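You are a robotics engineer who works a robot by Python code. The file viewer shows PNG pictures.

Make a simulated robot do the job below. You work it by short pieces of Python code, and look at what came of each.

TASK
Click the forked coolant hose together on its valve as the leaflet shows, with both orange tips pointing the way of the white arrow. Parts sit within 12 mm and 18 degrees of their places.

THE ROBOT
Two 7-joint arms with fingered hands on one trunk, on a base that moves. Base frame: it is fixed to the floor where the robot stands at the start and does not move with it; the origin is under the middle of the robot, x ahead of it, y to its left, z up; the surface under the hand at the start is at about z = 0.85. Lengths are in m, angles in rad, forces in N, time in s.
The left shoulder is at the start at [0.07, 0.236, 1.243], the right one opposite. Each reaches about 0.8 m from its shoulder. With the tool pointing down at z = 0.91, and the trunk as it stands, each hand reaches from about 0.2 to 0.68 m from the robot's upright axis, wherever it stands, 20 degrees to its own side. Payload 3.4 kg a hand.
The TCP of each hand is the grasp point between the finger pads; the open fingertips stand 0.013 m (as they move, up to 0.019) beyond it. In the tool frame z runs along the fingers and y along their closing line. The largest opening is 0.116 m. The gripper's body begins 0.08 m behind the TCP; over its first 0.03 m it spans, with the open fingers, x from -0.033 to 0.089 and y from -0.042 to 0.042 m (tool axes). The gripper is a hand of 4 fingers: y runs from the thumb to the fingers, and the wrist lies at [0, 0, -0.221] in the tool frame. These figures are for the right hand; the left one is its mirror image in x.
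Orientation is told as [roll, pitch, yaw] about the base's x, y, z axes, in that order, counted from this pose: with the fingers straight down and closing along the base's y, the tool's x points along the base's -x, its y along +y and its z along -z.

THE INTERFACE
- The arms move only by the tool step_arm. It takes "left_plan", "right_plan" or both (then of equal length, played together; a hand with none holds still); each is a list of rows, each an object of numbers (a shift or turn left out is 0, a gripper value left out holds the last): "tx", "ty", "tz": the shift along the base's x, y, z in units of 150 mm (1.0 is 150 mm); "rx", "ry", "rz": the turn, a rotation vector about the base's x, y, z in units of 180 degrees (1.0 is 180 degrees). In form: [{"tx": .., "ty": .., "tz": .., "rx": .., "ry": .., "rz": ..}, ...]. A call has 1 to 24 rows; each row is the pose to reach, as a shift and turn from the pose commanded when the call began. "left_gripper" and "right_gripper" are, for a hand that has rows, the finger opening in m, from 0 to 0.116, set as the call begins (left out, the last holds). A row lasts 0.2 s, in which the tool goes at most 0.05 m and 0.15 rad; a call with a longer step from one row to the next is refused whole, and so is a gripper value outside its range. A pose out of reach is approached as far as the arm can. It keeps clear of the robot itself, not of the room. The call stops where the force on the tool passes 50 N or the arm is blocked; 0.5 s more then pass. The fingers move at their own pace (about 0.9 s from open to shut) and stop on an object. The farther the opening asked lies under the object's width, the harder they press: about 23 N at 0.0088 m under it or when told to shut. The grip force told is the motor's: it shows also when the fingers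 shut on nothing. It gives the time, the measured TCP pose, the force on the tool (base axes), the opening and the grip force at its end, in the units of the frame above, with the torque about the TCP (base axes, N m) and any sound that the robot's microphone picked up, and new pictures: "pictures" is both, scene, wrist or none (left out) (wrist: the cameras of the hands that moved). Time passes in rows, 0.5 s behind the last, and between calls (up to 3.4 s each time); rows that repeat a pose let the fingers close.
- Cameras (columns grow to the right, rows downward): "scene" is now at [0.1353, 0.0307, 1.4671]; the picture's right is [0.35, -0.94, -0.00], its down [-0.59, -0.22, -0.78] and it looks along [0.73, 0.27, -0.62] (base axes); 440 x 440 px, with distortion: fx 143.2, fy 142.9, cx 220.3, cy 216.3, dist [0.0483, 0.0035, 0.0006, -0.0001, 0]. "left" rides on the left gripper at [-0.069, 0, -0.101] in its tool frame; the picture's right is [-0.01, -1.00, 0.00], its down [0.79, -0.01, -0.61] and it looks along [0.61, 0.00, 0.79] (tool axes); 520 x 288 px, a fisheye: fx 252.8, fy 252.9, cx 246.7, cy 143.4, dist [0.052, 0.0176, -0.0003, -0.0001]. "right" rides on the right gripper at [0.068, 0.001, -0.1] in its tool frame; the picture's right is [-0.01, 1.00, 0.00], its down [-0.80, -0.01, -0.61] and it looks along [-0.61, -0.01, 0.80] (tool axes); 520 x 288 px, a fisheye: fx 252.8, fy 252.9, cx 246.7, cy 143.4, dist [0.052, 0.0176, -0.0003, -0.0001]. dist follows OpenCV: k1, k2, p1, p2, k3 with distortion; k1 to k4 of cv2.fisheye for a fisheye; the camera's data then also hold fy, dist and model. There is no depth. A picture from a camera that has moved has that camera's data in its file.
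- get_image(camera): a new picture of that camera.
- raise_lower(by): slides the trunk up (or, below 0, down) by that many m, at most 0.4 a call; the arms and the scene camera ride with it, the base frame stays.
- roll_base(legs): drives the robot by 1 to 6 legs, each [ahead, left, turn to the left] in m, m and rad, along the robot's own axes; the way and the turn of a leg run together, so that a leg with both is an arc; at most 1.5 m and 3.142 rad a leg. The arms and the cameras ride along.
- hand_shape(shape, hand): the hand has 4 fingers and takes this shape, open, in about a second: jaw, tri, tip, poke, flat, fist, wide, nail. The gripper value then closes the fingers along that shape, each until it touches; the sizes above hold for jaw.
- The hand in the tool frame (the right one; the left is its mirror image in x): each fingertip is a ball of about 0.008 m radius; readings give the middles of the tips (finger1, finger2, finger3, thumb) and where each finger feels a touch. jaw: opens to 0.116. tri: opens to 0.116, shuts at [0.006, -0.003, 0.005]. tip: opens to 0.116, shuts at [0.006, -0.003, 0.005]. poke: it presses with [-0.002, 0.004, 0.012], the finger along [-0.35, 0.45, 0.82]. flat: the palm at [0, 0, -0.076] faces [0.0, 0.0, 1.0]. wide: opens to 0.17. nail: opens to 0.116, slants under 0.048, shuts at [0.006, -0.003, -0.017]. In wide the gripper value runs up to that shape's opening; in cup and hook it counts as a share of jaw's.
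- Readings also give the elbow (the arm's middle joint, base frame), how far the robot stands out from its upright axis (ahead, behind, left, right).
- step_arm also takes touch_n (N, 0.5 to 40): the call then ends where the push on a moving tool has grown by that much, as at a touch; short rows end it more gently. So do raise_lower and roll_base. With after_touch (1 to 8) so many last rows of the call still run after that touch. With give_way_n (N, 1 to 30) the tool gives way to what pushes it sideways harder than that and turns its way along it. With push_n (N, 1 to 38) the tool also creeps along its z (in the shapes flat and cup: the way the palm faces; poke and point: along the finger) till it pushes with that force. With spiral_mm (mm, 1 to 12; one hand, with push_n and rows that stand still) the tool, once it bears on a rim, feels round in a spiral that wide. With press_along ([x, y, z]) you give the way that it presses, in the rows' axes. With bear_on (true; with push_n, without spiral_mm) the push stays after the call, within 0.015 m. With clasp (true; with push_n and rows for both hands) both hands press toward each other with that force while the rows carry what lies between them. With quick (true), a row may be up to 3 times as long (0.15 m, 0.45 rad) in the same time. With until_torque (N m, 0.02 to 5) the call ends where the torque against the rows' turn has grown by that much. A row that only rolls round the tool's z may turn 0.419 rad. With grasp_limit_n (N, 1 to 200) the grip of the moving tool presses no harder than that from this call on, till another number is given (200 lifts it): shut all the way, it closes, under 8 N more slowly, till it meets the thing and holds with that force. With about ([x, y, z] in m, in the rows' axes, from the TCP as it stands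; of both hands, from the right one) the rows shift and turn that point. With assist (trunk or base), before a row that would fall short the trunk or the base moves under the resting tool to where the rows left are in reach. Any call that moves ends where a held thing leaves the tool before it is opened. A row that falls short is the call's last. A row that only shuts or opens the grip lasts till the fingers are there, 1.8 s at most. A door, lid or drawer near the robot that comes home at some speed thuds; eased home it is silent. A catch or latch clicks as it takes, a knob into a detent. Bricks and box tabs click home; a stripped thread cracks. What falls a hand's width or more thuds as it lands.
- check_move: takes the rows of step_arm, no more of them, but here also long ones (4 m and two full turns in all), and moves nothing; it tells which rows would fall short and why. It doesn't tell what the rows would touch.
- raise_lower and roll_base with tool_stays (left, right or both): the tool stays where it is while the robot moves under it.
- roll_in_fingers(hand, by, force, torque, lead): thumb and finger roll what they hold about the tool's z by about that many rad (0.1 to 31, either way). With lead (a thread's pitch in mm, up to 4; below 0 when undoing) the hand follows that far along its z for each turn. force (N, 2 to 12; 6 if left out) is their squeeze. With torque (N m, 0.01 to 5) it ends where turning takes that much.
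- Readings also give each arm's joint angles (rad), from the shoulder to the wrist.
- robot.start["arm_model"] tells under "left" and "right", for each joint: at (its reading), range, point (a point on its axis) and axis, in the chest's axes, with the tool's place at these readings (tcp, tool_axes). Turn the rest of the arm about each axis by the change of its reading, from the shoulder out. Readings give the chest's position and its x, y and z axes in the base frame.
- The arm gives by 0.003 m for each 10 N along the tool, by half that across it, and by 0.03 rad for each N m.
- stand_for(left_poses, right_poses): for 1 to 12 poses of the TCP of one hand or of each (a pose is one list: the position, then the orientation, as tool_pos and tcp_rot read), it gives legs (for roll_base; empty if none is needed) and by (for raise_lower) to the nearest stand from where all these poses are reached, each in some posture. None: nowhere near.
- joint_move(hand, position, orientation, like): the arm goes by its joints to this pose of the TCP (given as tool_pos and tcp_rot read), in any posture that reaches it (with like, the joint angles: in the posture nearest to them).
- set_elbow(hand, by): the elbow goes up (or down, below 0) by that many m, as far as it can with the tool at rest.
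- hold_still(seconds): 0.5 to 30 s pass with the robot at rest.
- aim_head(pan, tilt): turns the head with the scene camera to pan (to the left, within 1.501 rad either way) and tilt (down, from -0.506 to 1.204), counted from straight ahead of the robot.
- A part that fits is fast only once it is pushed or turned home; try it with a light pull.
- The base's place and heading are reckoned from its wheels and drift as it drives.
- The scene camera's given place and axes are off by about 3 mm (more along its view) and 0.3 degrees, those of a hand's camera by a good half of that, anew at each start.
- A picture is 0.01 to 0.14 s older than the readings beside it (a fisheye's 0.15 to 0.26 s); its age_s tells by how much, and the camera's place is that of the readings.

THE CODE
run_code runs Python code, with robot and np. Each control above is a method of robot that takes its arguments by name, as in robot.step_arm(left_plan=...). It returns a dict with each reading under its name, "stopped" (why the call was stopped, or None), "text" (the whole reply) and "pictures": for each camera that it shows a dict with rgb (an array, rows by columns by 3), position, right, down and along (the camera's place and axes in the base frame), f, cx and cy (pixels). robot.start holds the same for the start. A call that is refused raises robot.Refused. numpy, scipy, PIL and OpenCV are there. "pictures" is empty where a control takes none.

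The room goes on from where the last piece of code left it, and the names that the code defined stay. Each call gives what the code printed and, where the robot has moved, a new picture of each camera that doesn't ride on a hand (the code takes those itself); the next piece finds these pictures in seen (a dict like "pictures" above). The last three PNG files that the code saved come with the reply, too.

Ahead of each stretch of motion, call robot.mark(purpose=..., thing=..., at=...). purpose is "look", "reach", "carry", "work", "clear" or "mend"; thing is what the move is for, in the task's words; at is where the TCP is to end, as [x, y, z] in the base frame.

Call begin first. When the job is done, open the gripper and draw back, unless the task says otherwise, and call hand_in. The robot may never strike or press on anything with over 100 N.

Request:
begin()

```text
The code runs in /workdir/runs/start0.
t: 0.0
left_tool_pos: [0.4571, 0.2848, 1.1345]
left_tcp_rot: [-0.001, 0.002, 0.002]
left_contact_force: [0.3, 0.0, -0.1]
left_moment: [0.0, 0.0, -0.05]
left_width: 0.1161
left_finger_force: 0.0
left_shape: jaw
left_fingertips: [[-0.0196, 0.0666, 0.0048], [0.0186, 0.0664, 0.0049], [0.0181, -0.0668, 0.0053], [-0.0191, -0.0657, 0.0053]]
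left_joint angles: [1.445, 1.026, -1.061, 1.806, 1.6, -1.976, 2.342]
left_elbow: [0.2338, 0.4556, 1.2365]
right_tool_pos: [0.547, -0.1551, 1.1981]
right_tcp_rot: [-0.002, 0.0, -0.002]
right_contact_force: [0.0, 0.7, -0.5]
right_moment: [0.02, 0.01, 0.01]
right_width: 0.1157
right_finger_force: 0.0
right_shape: jaw
right_fingertips: [[0.0192, 0.0666, 0.0052], [-0.0195, 0.0662, 0.0054], [-0.019, -0.0659, 0.0051], [0.0191, -0.0657, 0.006]]
right_joint angles: [1.916, 0.464, -1.546, 1.178, -1.349, 1.85, 2.318]
right_elbow: [0.313, -0.3335, 1.3271]
trunk travel left (down, up): [-0.75, 0.19]
robot x, y, heading: [0.002, -0.0026, -0.002]
stands out: [0.598, 0.263, 0.531, 0.398]
chest position: [0.0042, 0.0019, 1.2436]
chest axes: [[1.0, 0.0, -0.0031], [0.0, 1.0, -0.0006], [0.0031, 0.0006, 1.0]]
head pan, tilt: [0.354, 0.67]
at 0 s; pictures: scene
```

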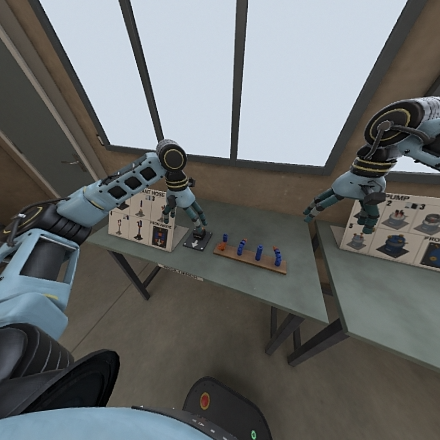

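```python
from PIL import Image
import cv2, json
print(robot.start.keys())
def save(p,name,scale=1):
    im=Image.fromarray(np.asarray(p['rgb']).astype(np.uint8))
    if scale!=1: im=im.resize((int(im.width*scale),int(im.height*scale)),Image.LANCZOS)
    im.save(name)
P={}
for c in ['scene','left','right']:
    r=robot.get_image(camera=c)
    print(r.keys())
    p=r['pictures'][c]
    P[c]=p
    print({k:v for k,v in p.items() if k!='rgb'})
    save(p,c+'.png',2.5)
print(robot.start['arm_model'])
```

```text
dict_keys(['stopped', 'text', 't', 'left_tool_pos', 'left_tcp_rot', 'left_contact_force', 'left_moment', 'left_width', 'left_finger_force', 'left_shape', 'left_fingertips', 'left_joint angles', 'left_elbow', 'right_tool_pos', 'right_tcp_rot', 'right_contact_force', 'right_moment', 'right_width', 'right_finger_force', 'right_shape', 'right_fingertips', 'right_joint angles', 'right_elbow', 'trunk travel left (down, up)', 'robot x, y, heading', 'stands out', 'chest position', 'chest axes', 'head pan, tilt', 'pictures', 'arm_model'])
dict_keys(['stopped', 'text', 'taken', 'pictures'])
{'position': array([0.1353, 0.0307, 1.4671]), 'right': array([ 3.466e-01, -9.380e-01, -5.000e-04]), 'down': array([-0.5851, -0.2157, -0.7818]), 'along': array([ 0.7332,  0.2712, -0.6236]), 'f': 143.2, 'cx': 220.3, 'cy': 216.3, 'fy': 142.9, 'dist': array([ 0.0483,  0.0035,  0.0006, -0.0001,  0.    ]), 'model': 'radial', 'age_s': 0.023}
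dict_keys(['stopped', 'text', 'taken', 'pictures'])
{'position': array([0.5258, 0.2859, 1.2354]), 'right': array([ 1.100e-02, -9.999e-01,  9.000e-04]), 'down': array([-0.794 , -0.0083,  0.6079]), 'along': array([-0.6079, -0.0074, -0.794 ]), 'f': 252.8, 'cx': 246.7, 'cy': 143.4, 'fy': 252.9, 'dist': array([ 0.052 ,  0.0176, -0.0003, -0.0001]), 'model': 'fisheye', 'age_s': 0.217}
dict_keys(['stopped', 'text', 'taken', 'pictures'])
{'position': array([ 0.4802, -0.1549,  1.2999]), 'right': array([ 9.8e-03,  1.0e+00, -6.0e-04]), 'down': array([ 0.7967, -0.0074,  0.6044]), 'along': array([ 0.6043, -0.0064, -0.7967]), 'f': 252.8, 'cx': 246.7, 'cy': 143.4, 'fy': 252.9, 'dist': array([ 0.052 ,  0.0176, -0.0003, -0.0001]), 'model': 'fisheye', 'age_s': 0.203}
{'left': {'at': [1.44513, 1.0266, -1.06099, 1.80711, 1.60099, -1.97536, 2.34223], 'range': [[-1.15192, 2.96706], [-0.40143, 2.56563], [-2.56563, 2.56563], [0.03491, 2.51327], [-2.86234, 2.86234], [-2.00713, 2.00713], [-3.00197, 3.00197]], 'point': [[0.0661, 0.1684, 0.0004], [0.0661, 0.2353, 0.0004], [0.1083, 0.3055, -0.0047], [0.2297, 0.4564, -0.0055], [0.3133, 0.415, 0.0339], [0.4491, 0.283, 0.1158], [0.4494, 0.283, 0.0608]], 'axis': [[0.0, -1.0, -0.0006], [0.1222, -0.0006, 0.9925], [-0.5139, -0.8555, 0.0628], [0.3076, -0.2521, -0.9175], [-0.6582, 0.6399, -0.3965], [-0.6961, -0.718, -0.0033], [-0.0045, -0.0002, 1.0]], 'slides': [False, False, False, False, False, False, False], 'tcp': [0.4501, 0.283, -0.1056], 'tool_axes': [[-1.0, -0.0015, -0.0045], [-0.0015, 1.0, 0.0002], [0.0045, 0.0002, -1.0]]}, 'right': {'at': [1.91637, 0.46513, -1.54689, 1.17792, -1.34879, 1.84987, 2.3185], 'range': [[-1.15192, 2.96706], [-0.40143, 2.56563], [-2.56563, 2.56563], [0.03491, 2.51327], [-2.86234, 2.86234], [-2.00713, 2.00713], [-3.00197, 3.00197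]], 'point': [[0.0661, -0.1699, 0.0002], [0.0661, -0.2368, 0.0002], [0.1351, -0.2737, 0.0252], [0.3077, -0.3339, 0.0887], [0.3937, -0.2922, 0.122], [0.5389, -0.1573, 0.1797], [0.5392, -0.1572, 0.1247]], 'axis': [[0.0, -1.0, -0.0006], [0.3417, 0.0006, -0.9398], [0.84, -0.4487, 0.3051], [-0.3517, -0.0219, 0.9359], [0.7033, 0.6536, 0.2796], [-0.6801, 0.7332, -0.0032], [0.0053, 0.0006, -1.0]], 'slides': [False, False, False, False, False, False, False], 'tcp': [0.5401, -0.1571, -0.0417], 'tool_axes': [[-1.0, -0.0002, -0.0053], [-0.0002, 1.0, 0.0006], [0.0053, 0.0006, -1.0]]}}
at 0 s; pictures: scene.png, left.png, right.png
```

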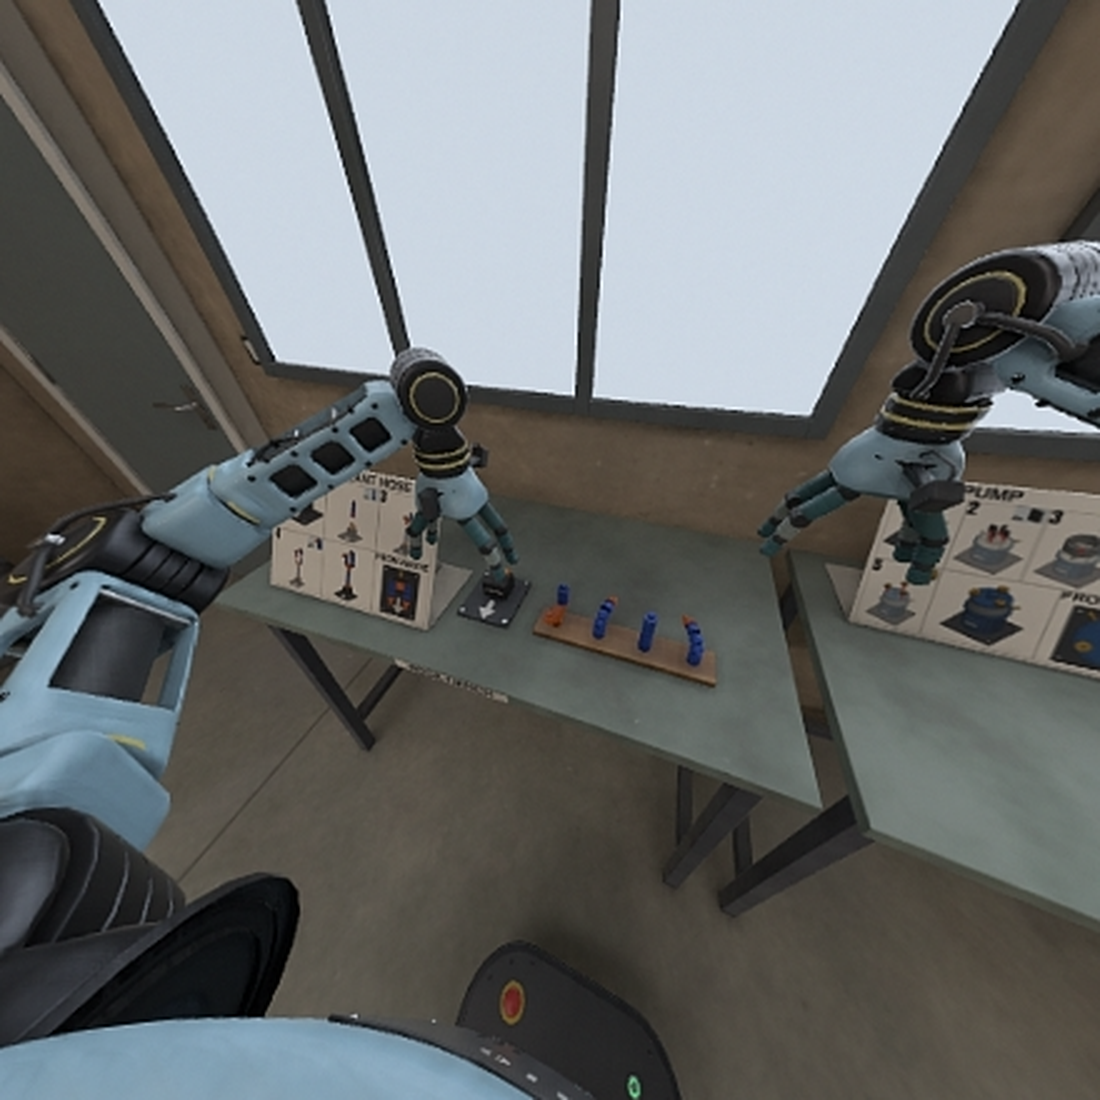

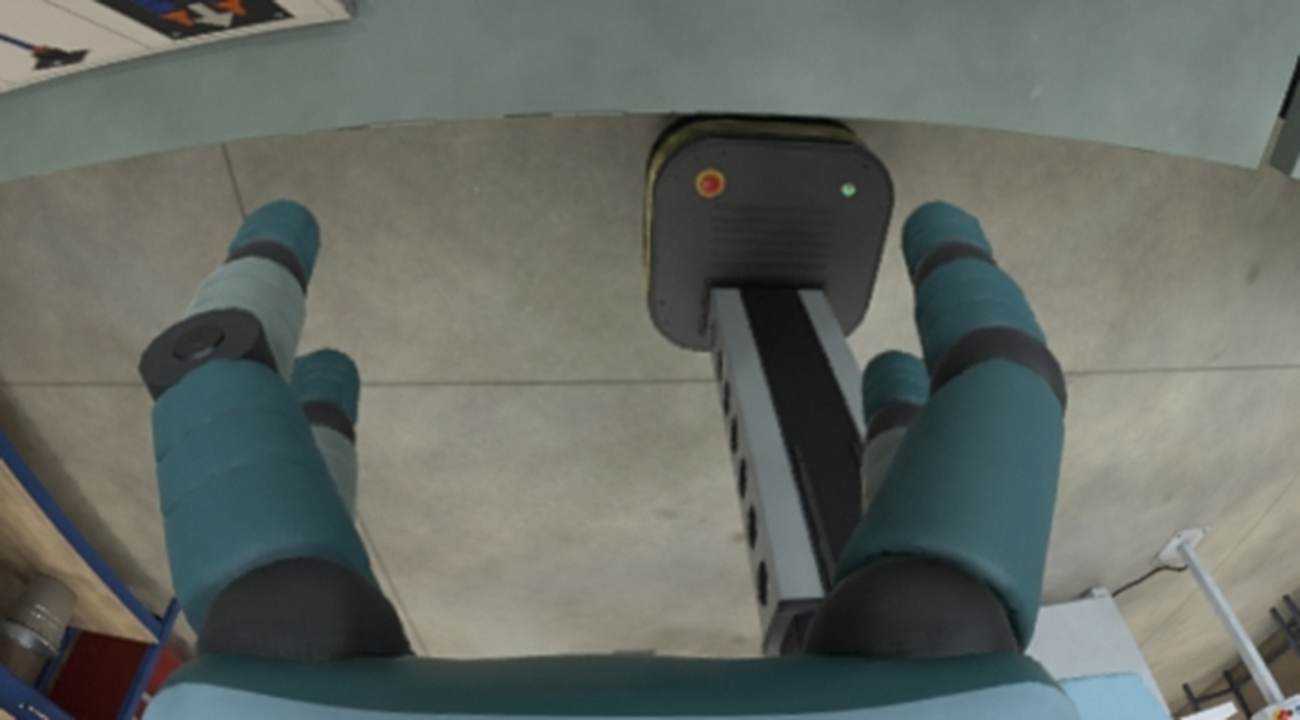

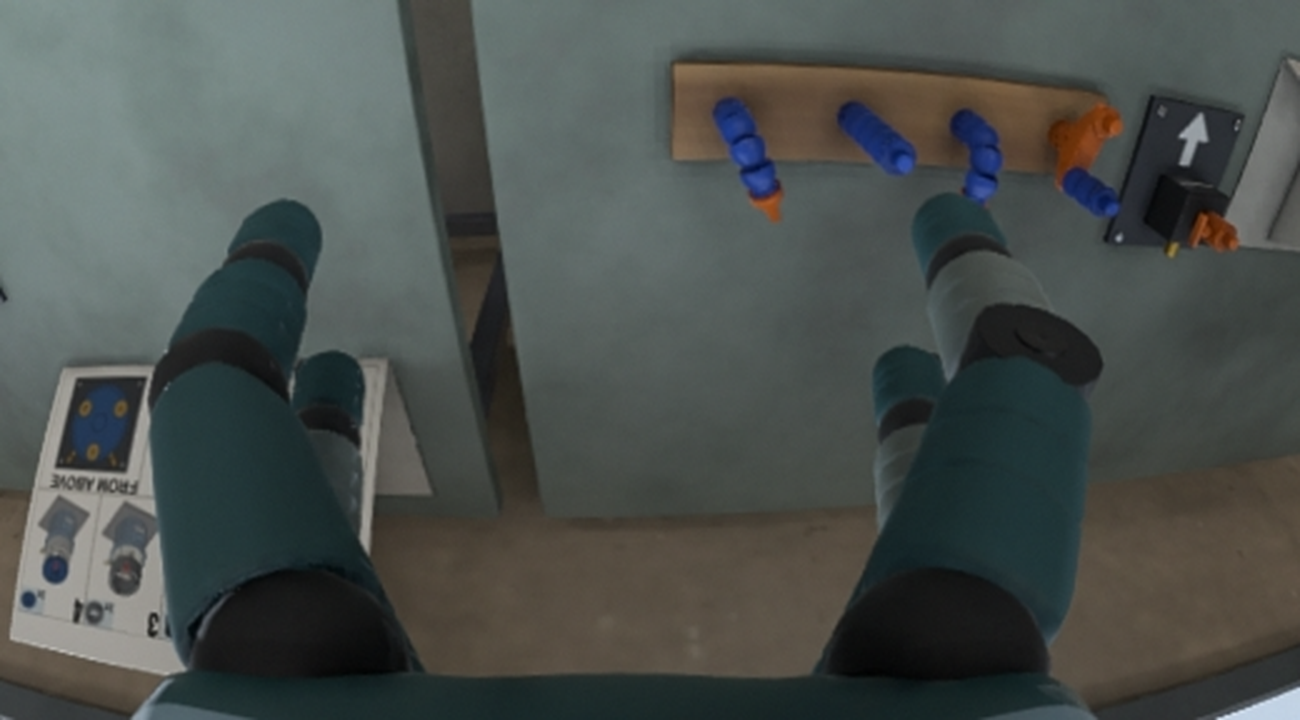

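```python
def grab(c,n=6):
    ims=[]
    for i in range(n):
        p=robot.get_image(camera=c)['pictures'][c]
        ims.append(np.asarray(p['rgb']).astype(np.float32))
    p=dict(p); p['rgb']=np.mean(ims,0)
    return p
def crop(p,box,name,scale=8,grid=None):
    a=np.clip(np.asarray(p['rgb']),0,255).astype(np.uint8)
    im=Image.fromarray(a).crop(box)
    im=im.resize((int(im.width*scale),int(im.height*scale)),Image.BICUBIC)
    if grid:
        from PIL import ImageDraw
        d=ImageDraw.Draw(im)
        for x in range((box[0]//grid+1)*grid,box[2],grid):
            X=(x-box[0]+.5)*scale
            d.line([(X,0),(X,8)],fill=(255,255,0)); d.text((X+2,8),str(x),fill=(255,255,0))
        for y in range((box[1]//grid+1)*grid,box[3],grid):
            Y=(y-box[1]+.5)*scale
            d.line([(0,Y),(8,Y)],fill=(255,255,0)); d.text((10,Y-5),str(y),fill=(255,255,0))
    im.save(name)
    return im
S0=grab('scene',10); R0=grab('right',10); L0=grab('left',6)
crop(S0,(100,180,200,260),'a.png',11,10)
crop(S0,(175,215,300,285),'b.png',10,10)
crop(R0,(260,10,520,120),'c.png',5.5,10)
```

```text
at 0 s; pictures: a.png, b.png, c.png
```

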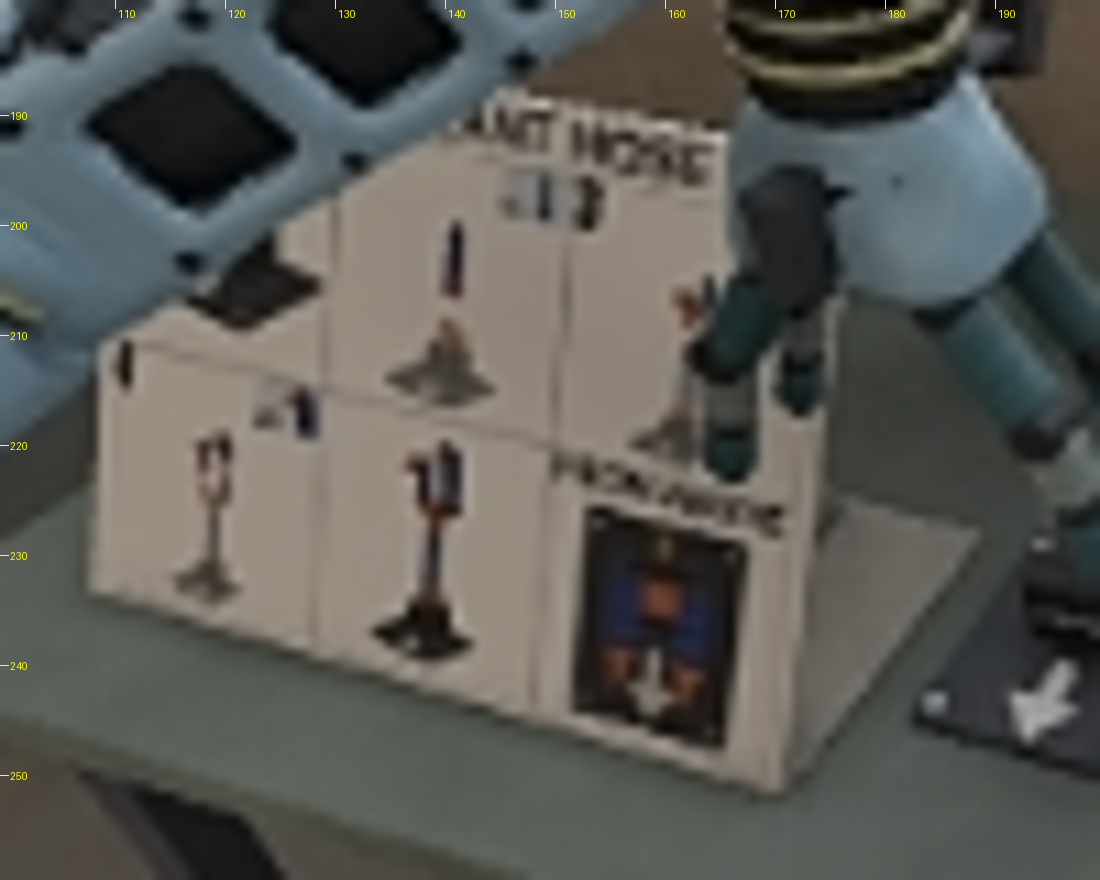

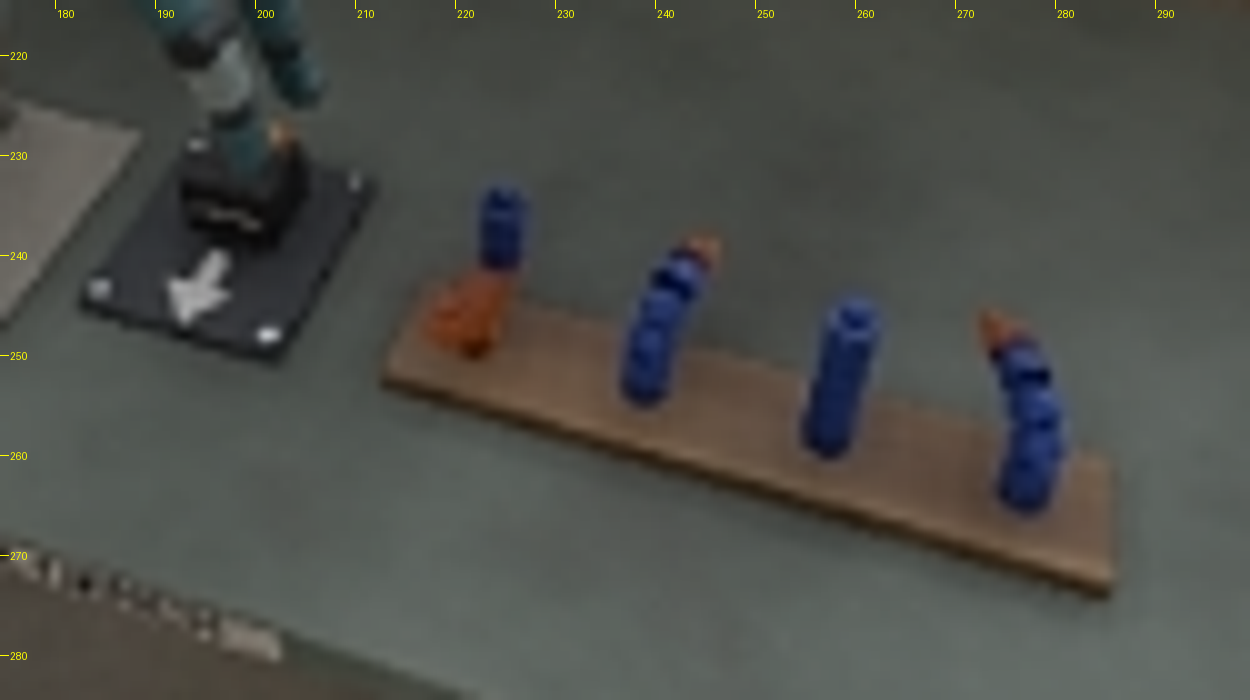

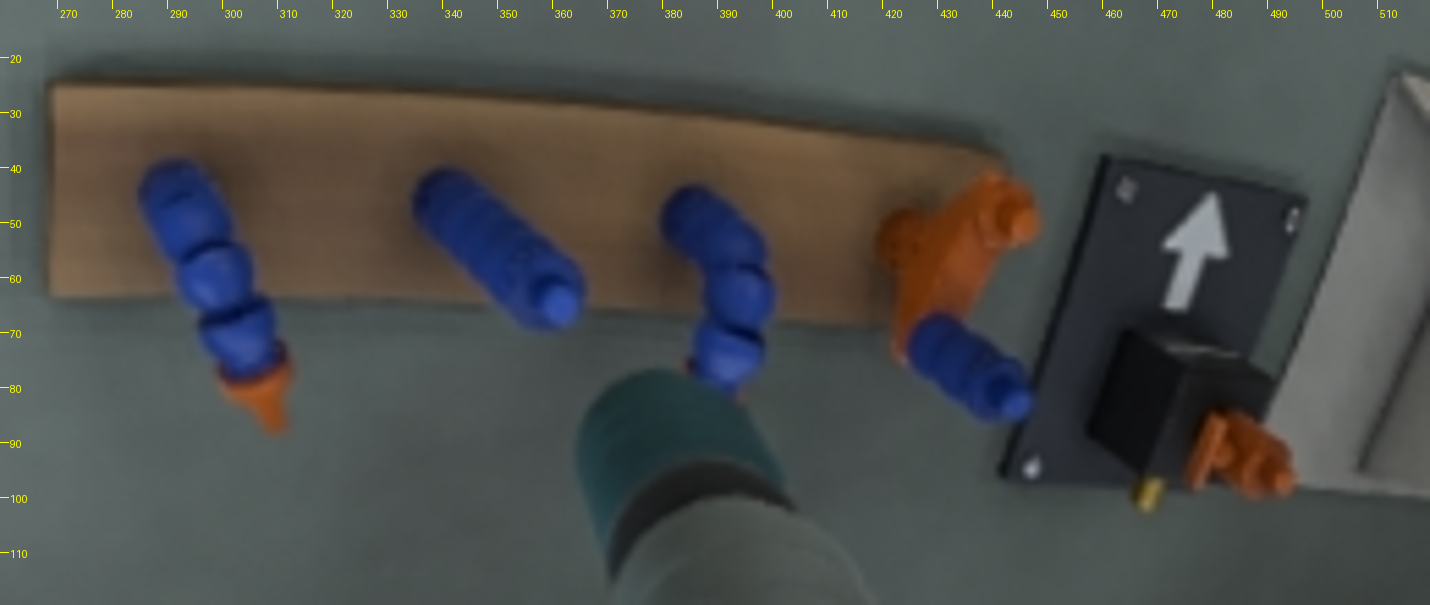

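```python
from scipy.spatial.transform import Rotation as Rot
def camR(p): return np.stack([p['right'],p['down'],p['along']],1)
def ray(p,u,v):
    K=np.array([[p['f'],0,p['cx']],[0,p['fy'],p['cy']],[0,0,1.]])
    pt=np.array([[[u,v]]],float)
    if p['model']=='fisheye':
        x=(u-p['cx'])/p['f']; y=(v-p['cy'])/p['fy']; td=np.hypot(x,y); t=td; k=p['dist']
        for i in range(20):
            fv=t*(1+k[0]*t**2+k[1]*t**4+k[2]*t**6+k[3]*t**8)-td
            df=1+3*k[0]*t**2+5*k[1]*t**4+7*k[2]*t**6+9*k[3]*t**8
            t-=fv/df
        d=np.array([np.sin(t)*x/max(td,1e-9),np.sin(t)*y/max(td,1e-9),np.cos(t)])
    else:
        q=cv2.undistortPointsIter(pt,K,np.array(p['dist']),None,None,(3,100,1e-9))[0,0]
        d=np.array([q[0],q[1],1]); d/=np.linalg.norm(d)
    d=camR(p)@d
    return np.array(p['position']),d/np.linalg.norm(d)
def proj(p,X):
    X=np.atleast_2d(X).astype(float); c=(X-p['position'])@camR(p)
    if p['model']=='fisheye':
        r=np.hypot(c[:,0],c[:,1]); t=np.arctan2(r,c[:,2]); k=p['dist']
        td=t*(1+k[0]*t**2+k[1]*t**4+k[2]*t**6+k[3]*t**8)
        return np.stack([p['cx']+p['f']*td*c[:,0]/np.maximum(r,1e-9),p['cy']+p['fy']*td*c[:,1]/np.maximum(r,1e-9)],1)
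    K=np.array([[p['f'],0,p['cx']],[0,p['fy'],p['cy']],[0,0,1.]])
    return cv2.projectPoints(c,np.zeros(3),np.zeros(3),K,np.array(p['dist']))[0][:,0]
def tri(*obs):
    A=np.zeros((3,3)); b=np.zeros(3); rs=[]
    for p,u,v in obs:
        o,d=ray(p,u,v); M=np.eye(3)-np.outer(d,d); A+=M; b+=M@o; rs.append((o,M))
    X=np.linalg.solve(A,b)
    return X,[round(float(np.linalg.norm(M@(X-o))*1000),1) for o,M in rs]
def onz(p,u,v,z):
    o,d=ray(p,u,v); return o+d*(z-o[2])/d[2]
np.set_printoptions(precision=4,suppress=True,linewidth=160)
def sb(x,y): return (S0,175+x/10-.5,215+y/10-.5)
def rc(x,y): return (R0,260+x/5.5-.5,10+y/5.5-.5)
pairs={'board near right':(sb(1110,582),rc(52,88)),'board far right':(sb(1112,462),rc(52,295)),'board near left':(sb(383,368),rc(1003,155)),
'straight top':(sb(857,315),rc(558,302)),'straight base':(sb(828,440),rc(445,200)),
'bentR tip':(sb(985,315),rc(277,430)),'bentR base':(sb(1025,492),rc(172,192)),'bentL base':(sb(645,388),rc(692,215)),
'fork top':(sb(503,196),rc(1015,402)),'fork base':(sb(474,343),rc(903,240)),
'screw nr':(sb(268,334),rc(1126,190)),'screw nl':(sb(99,288),rc(1292,220)),'screw fr':(sb(355,182),rc(1032,467)),'arrow tip':(sb(183,326),rc(1214,190)),'arrow tail':(sb(219,252),rc(1176,309)),'brass':(sb(280,130),rc(1148,497))}
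for k,v in pairs.items(): print(k,*tri(*v))
def sa(x,y): return (S0,100+x/11-.5,180+y/11-.5)
for k,xy in {'leaf br':(785,795),'leaf bl':(88,592),'foot':(980,530)}.items(): print(k,onz(*sa(*xy),0.85))
for uv in [(328,323),(88,242),(308,222),(346,333)]: print(uv,onz(S0,*uv,0.85))
```

```text
board near right [ 0.5622 -0.1191  0.8689] [0.0, 0.0]
board far right [ 0.6284 -0.1185  0.8693] [1.5, 1.5]
board near left [0.5555 0.2265 0.8663] [2.0, 2.0]
straight top [0.5936 0.0099 0.9603] [1.1, 1.1]
straight base [0.5922 0.0084 0.8691] [0.7, 0.7]
bentR tip [ 0.6557 -0.0505  0.9146] [0.0, 0.0]
bentR base [ 0.5934 -0.0814  0.8723] [0.3, 0.3]
bentL base [0.5902 0.0987 0.8691] [0.2, 0.2]
fork top [0.6149 0.1843 0.9524] [0.3, 0.3]
fork base [0.5905 0.1905 0.8648] [0.7, 0.7]
screw nr [0.5595 0.2947 0.8617] [0.7, 0.7]
screw nl [0.5572 0.3959 0.8605] [0.7, 0.7]
screw fr [0.6786 0.2965 0.8618] [0.8, 0.8]
arrow tip [0.5513 0.3414 0.8607] [1.0, 1.0]
arrow tail [0.6035 0.3471 0.8595] [0.9, 0.9]
brass [0.6762 0.3418 0.8892] [2.3, 2.3]
leaf br [0.4914 0.4385 0.85  ]
leaf bl [0.4821 0.8641 0.85  ]
foot [0.6846 0.4458 0.85  ]
(328, 323) [ 0.432  -0.2583  0.85  ]
(88, 242) [0.4002 0.8985 0.85  ]
(308, 222) [ 1.0019 -0.2537  0.85  ]
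(346, 333) [ 0.4237 -0.3054  0.85  ]
at 0 s; pictures: none, as the robot has not moved
```

```python
from scipy.optimize import least_squares
AM=robot.start['arm_model']
R_down=np.diag([-1.,1,-1])
def Rtool(rpy): return Rot.from_euler('xyz',rpy).as_matrix()@R_down
def fk(hand,q):
    m=AM[hand]; R=np.eye(3); t=np.zeros(3); pts=[]
    for i in range(7):
        a=np.array(m['axis'][i]); a=a/np.linalg.norm(a); p=np.array(m['point'][i])
        pts.append(R@p+t)
        Ri=Rot.from_rotvec(a*(q[i]-m['at'][i])).as_matrix()
        t=R@(p-Ri@p)+t; R=R@Ri
    return R@np.array(m['tcp'])+t, R@np.array(m['tool_axes']).T, np.array(pts)
def ik(hand,pos,Rw,base,q0,w=0.01):
    Rb=Rot.from_euler('z',base[2]).as_matrix(); c=np.array([base[0]+.003,base[1],base[3]])
    pl=Rb.T@(np.array(pos)-c); Rl=Rb.T@Rw
    rg=np.array(AM[hand]['range'])
    def f(q):
        p,R,_=fk(hand,q)
        return np.r_[(p-pl)*10,Rot.from_matrix(R@Rl.T).as_rotvec(),w*(q-q0)[:6]]
    s=least_squares(f,np.clip(q0,rg[:,0]+.01,rg[:,1]-.01),bounds=(rg[:,0],rg[:,1]))
    return s.x,np.linalg.norm(s.fun[:6]), (Rb@fk(hand,s.x)[2].T).T+c
q0=np.array(AM['right']['at'])
for base in [(0.06,0.27,0.42,1.2436),(0.08,0.27,0.42,1.2436)]:
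    print(base)
    for n,pos,yaw in [('stay',(0.547,-0.155,1.198),0),('str',(0.592,0.009,0.93),0),('val',(0.635,0.345,1.02),0),('fork',(0.59,0.19,0.9),76),('valhi',(0.635,0.37,1.16),180),('noz',(0.592,-0.081,0.89),26),('clear',(0.635,0.32,1.24),180)]:
        qq=q0.copy(); qq[6]-=np.radians(yaw)
        q,e,pts=ik('right',pos,Rtool([0,0,np.radians(yaw)]),base,qq)
        print(n,q,round(e,4),pts[3])
# pump leaflet for the lean/height of a leaflet
crop(S0,(330,180,440,280),'a.png',9,10)
crop(R0,(0,130,200,288),'b.png',6,10)
```

```text
(0.06, 0.27, 0.42, 1.2436)
stay [ 1.213   1.9055 -0.7873  1.6213 -1.4212  2.0071  1.7852] 0.0004 [ 0.2739 -0.1854  1.2872]
str [ 1.5886  1.5874 -1.8771  1.8678 -1.6573  1.2987  2.2833] 0.0002 [ 0.3526 -0.16    1.2354]
val [ 1.6304  0.5451 -1.6754  1.3155 -1.501   1.5152  2.7566] 0.0001 [0.4946 0.0748 1.2563]
fork [ 1.4862  1.0685 -1.8488  1.7975 -1.6931  1.2409  1.4195] 0.0002 [ 0.4535 -0.0629  1.2231]
valhi [ 1.8439  0.3887 -1.582   1.0827 -1.387   1.7726 -0.4396] 0.0 [0.4834 0.1139 1.3154]
noz [ 1.5417  1.6838 -1.9551  1.6886 -1.6192  1.1635  1.5515] 0.0002 [ 0.3277 -0.1721  1.233 ]
clear [ 1.9805  0.4685 -1.542   1.0672 -1.341   1.9335 -0.5045] 0.0 [0.4745 0.0871 1.3476]
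(0.08, 0.27, 0.42, 1.2436)
stay [ 1.282   1.9718 -0.8477  1.6973 -1.3886  2.0071  1.7971] 0.0003 [ 0.2747 -0.1887  1.2864]
str [ 1.5892  1.6473 -1.8829  1.955  -1.6845  1.303   2.3143] 0.0002 [ 0.3579 -0.1675  1.2349]
val [ 1.6348  0.5787 -1.6753  1.4205 -1.5053  1.5128  2.8279] 0.0001 [0.5142 0.0655 1.2571]
fork [ 1.4907  1.1    -1.8629  1.8837 -1.7215  1.2405  1.4786] 0.0002 [ 0.4689 -0.0703  1.224 ]
valhi [ 1.8468  0.4303 -1.5697  1.202  -1.3742  1.771  -0.3591] 0.0 [0.5045 0.1025 1.3156]
noz [ 1.5447  1.7518 -1.9613  1.775  -1.6556  1.1661  1.5771] 0.0003 [ 0.3302 -0.1788  1.2332]
clear [ 1.9825  0.5134 -1.5226  1.1878 -1.3167  1.9346 -0.4206] 0.0 [0.4949 0.0747 1.3467]
at 0 s; pictures: a.png, b.png
```

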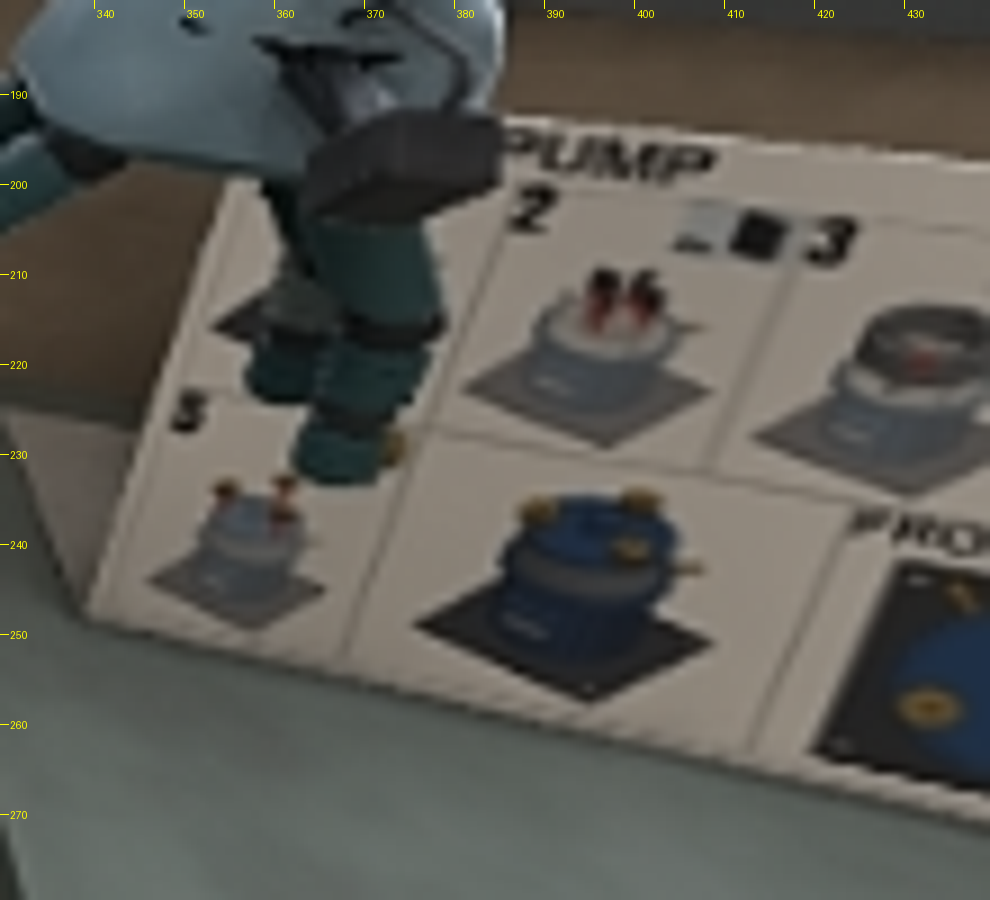

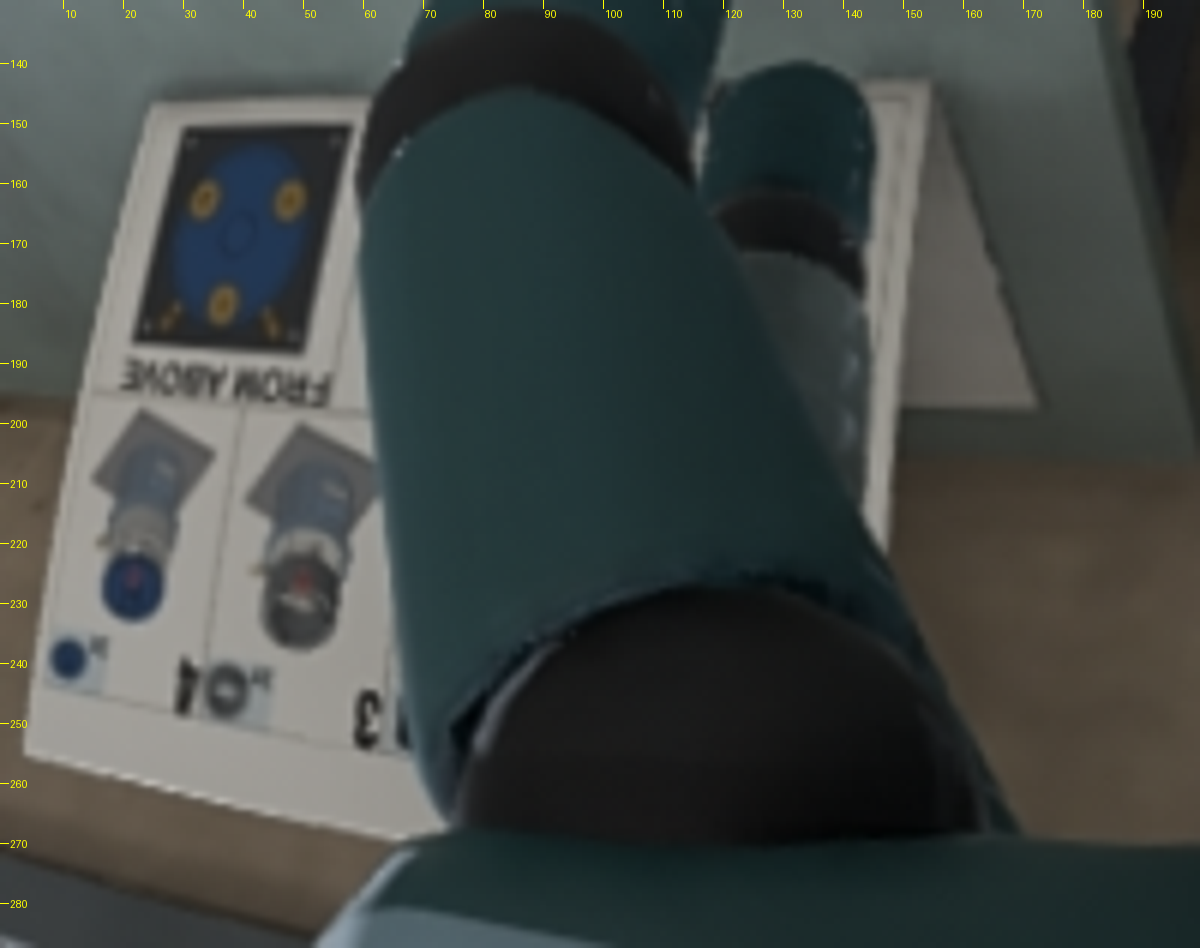

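```python
def show(r,h='right'):
    keys=['stopped','t',h+'_tool_pos',h+'_tcp_rot',h+'_contact_force',h+'_moment',h+'_width',h+'_finger_force',h+'_joint angles']
    for k in keys: print(k,r.get(k))
robot.mark(purpose='reach',thing='stand before the valve and the hose parts',at=[0.62,0.36,1.198])
r=robot.roll_base(legs=[[0.12,0.25,0.42]])
print(r['text'])
S1=grab('scene',10); R1=grab('right',8); L1=grab('left',4)
crop(R1,(0,0,520,288),'a.png',2.5,20)
crop(S1,(0,0,440,440),'b.png',2.5,20)
```

```text
t: 2.7
left_tool_pos: [0.3625, 0.7087, 1.1344]
left_tcp_rot: [-0.002, 0.002, 0.422]
left_contact_force: [-0.3, 0.4, 0.5]
left_moment: [0.02, -0.01, 0.01]
left_width: 0.1161
left_finger_force: 0.1
left_shape: jaw
left_fingertips: [[-0.0196, 0.0666, 0.0048], [0.0186, 0.0664, 0.0049], [0.0181, -0.0668, 0.0053], [-0.0191, -0.0657, 0.0053]]
left_joint angles: [1.445, 1.026, -1.061, 1.806, 1.602, -1.976, 2.342]
left_elbow: [0.0873, 0.7757, 1.2375]
right_tool_pos: [0.6248, 0.3444, 1.1983]
right_tcp_rot: [0.0, 0.002, 0.42]
right_contact_force: [-0.1, 0.4, -0.4]
right_moment: [-0.01, 0.0, 0.0]
right_width: 0.1157
right_finger_force: 0.0
right_shape: jaw
right_fingertips: [[0.0192, 0.0666, 0.0052], [-0.0195, 0.0662, 0.0054], [-0.019, -0.0659, 0.0051], [0.0191, -0.0657, 0.006]]
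right_joint angles: [1.916, 0.464, -1.546, 1.176, -1.349, 1.85, 2.318]
right_elbow: [0.482, 0.0855, 1.3307]
trunk travel left (down, up): [-0.75, 0.19]
robot x, y, heading: [0.0635, 0.2593, 0.423]
stands out: [0.598, 0.263, 0.531, 0.399]
chest position: [0.0643, 0.2652, 1.2429]
chest axes: [[0.9127, 0.4087, -0.0029], [-0.4087, 0.9127, 0.0], [0.0026, 0.0012, 1.0]]
head pan, tilt: [0.354, 0.67]
at 3 s; pictures: scene, a.png, b.png
```

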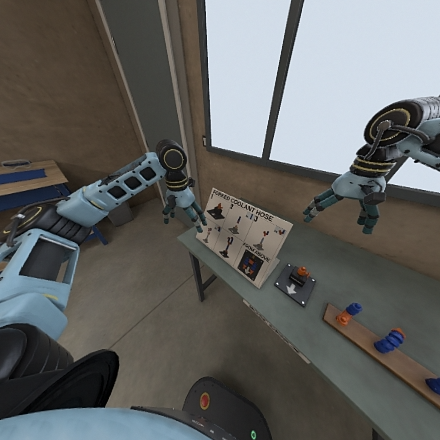

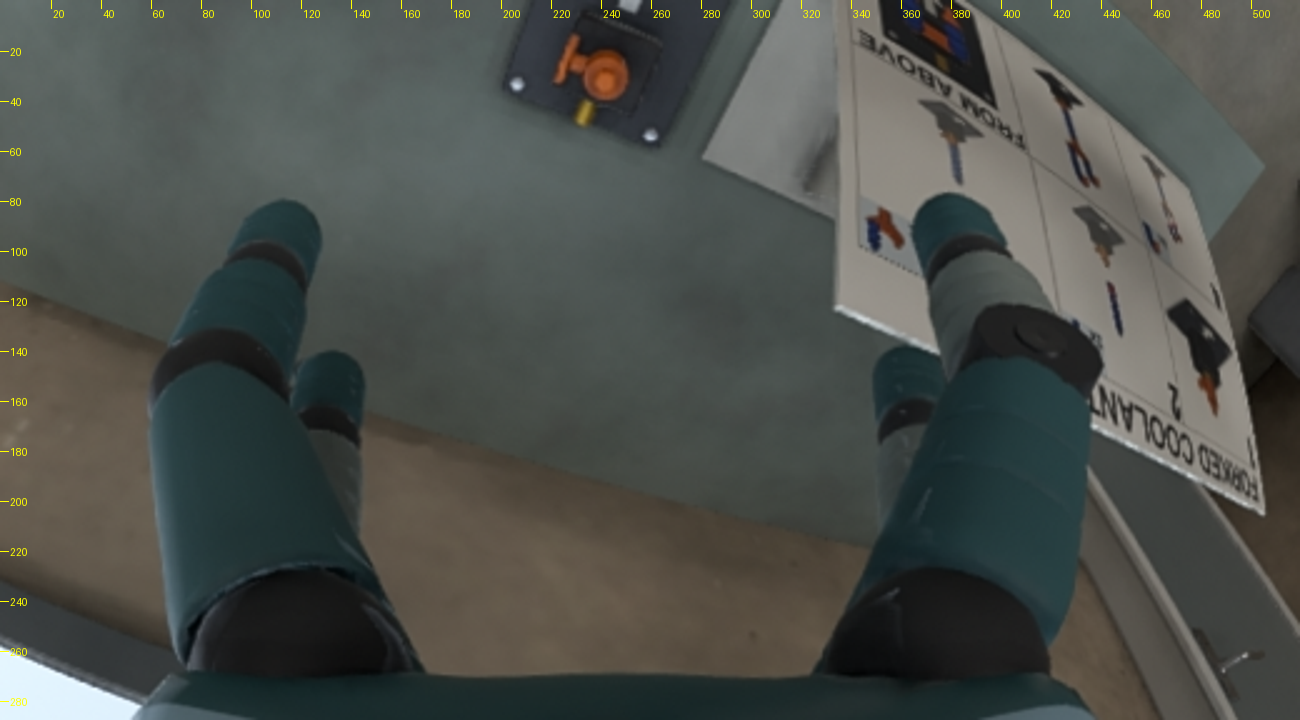

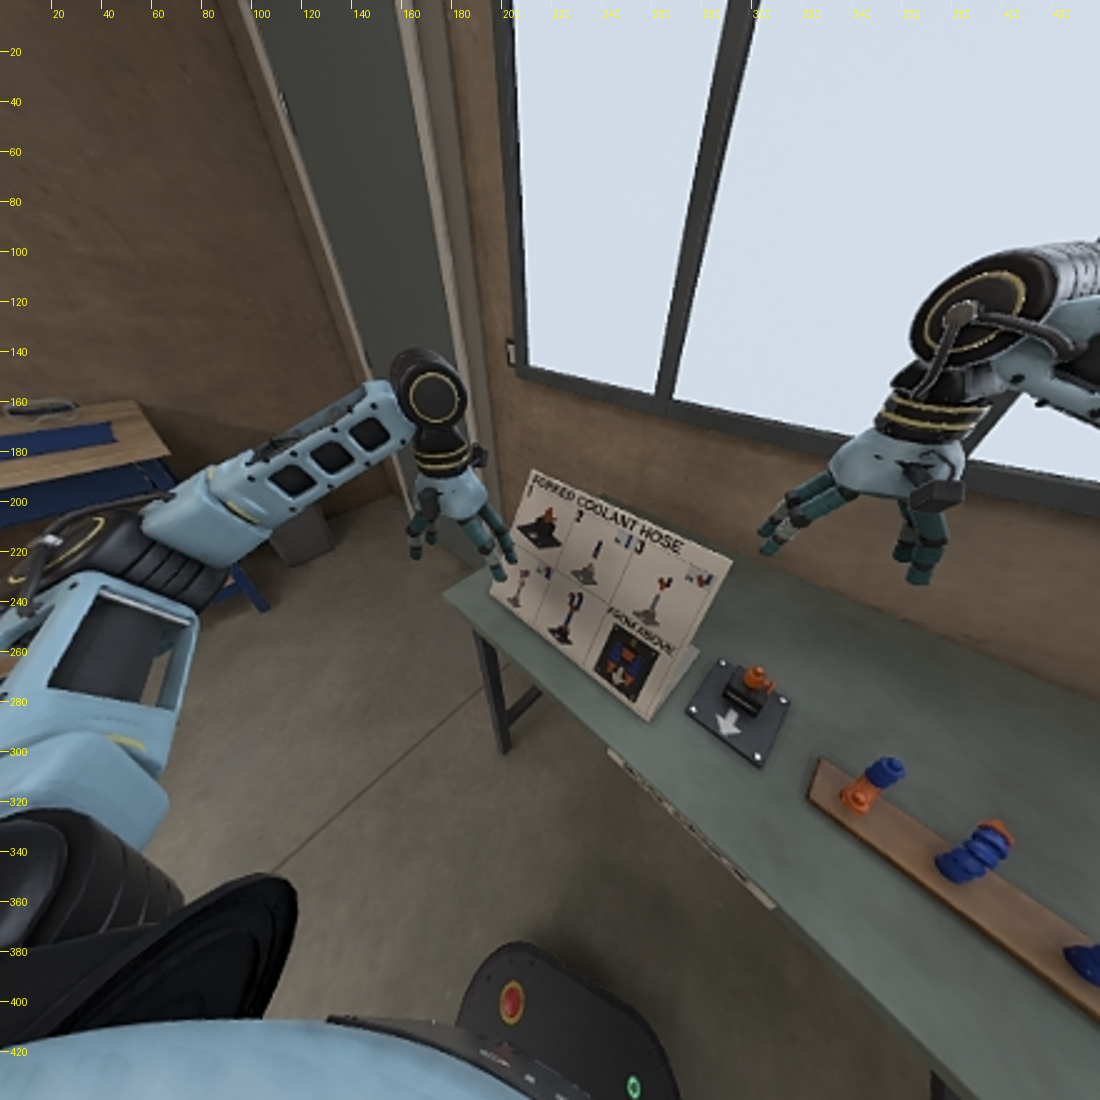

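```python
def f25(p,x,y): return (p,x/2.5-.5,y/2.5-.5)
TR,e=tri(f25(S1,733,561),f25(R1,836,309)); print(TR,e)
TL,e=tri(f25(S1,532,469),f25(R1,1265,514)); print(TL,e)
BL,e=tri(f25(S1,489,593),f25(R1,1190,188)); print(BL,e)
BR=onz(*f25(S1,648,721),BL[2]); print(BR)
def rectify(p,TL,TR,BL,W=1300,H=930):
    u,v=np.meshgrid(np.linspace(-.03,1.03,W),np.linspace(-.03,1.03,H))
    X=TL+u[...,None]*(TR-TL)+v[...,None]*(BL-TL)
    q=proj(p,X.reshape(-1,3)).reshape(H,W,2).astype(np.float32)
    return cv2.remap(np.asarray(p['rgb'],np.float32),q[...,0],q[...,1],cv2.INTER_LANCZOS4)
for n,p in [('a.png',S1),('b.png',R1)]:
    Image.fromarray(np.clip(rectify(p,TL,TR,BL)*1.4,0,255).astype(np.uint8)).save(n)
crop(R1,(190,0,300,70),'c.png',11,10)
```

```text
[0.6397 0.434  1.1158] [0.5, 0.5]
[0.6346 0.8577 1.1141] [1.8, 1.8]
[0.4817 0.8527 0.8557] [1.4, 1.4]
[0.4899 0.4331 0.8557]
at 3 s; pictures: a.png, b.png, c.png
```

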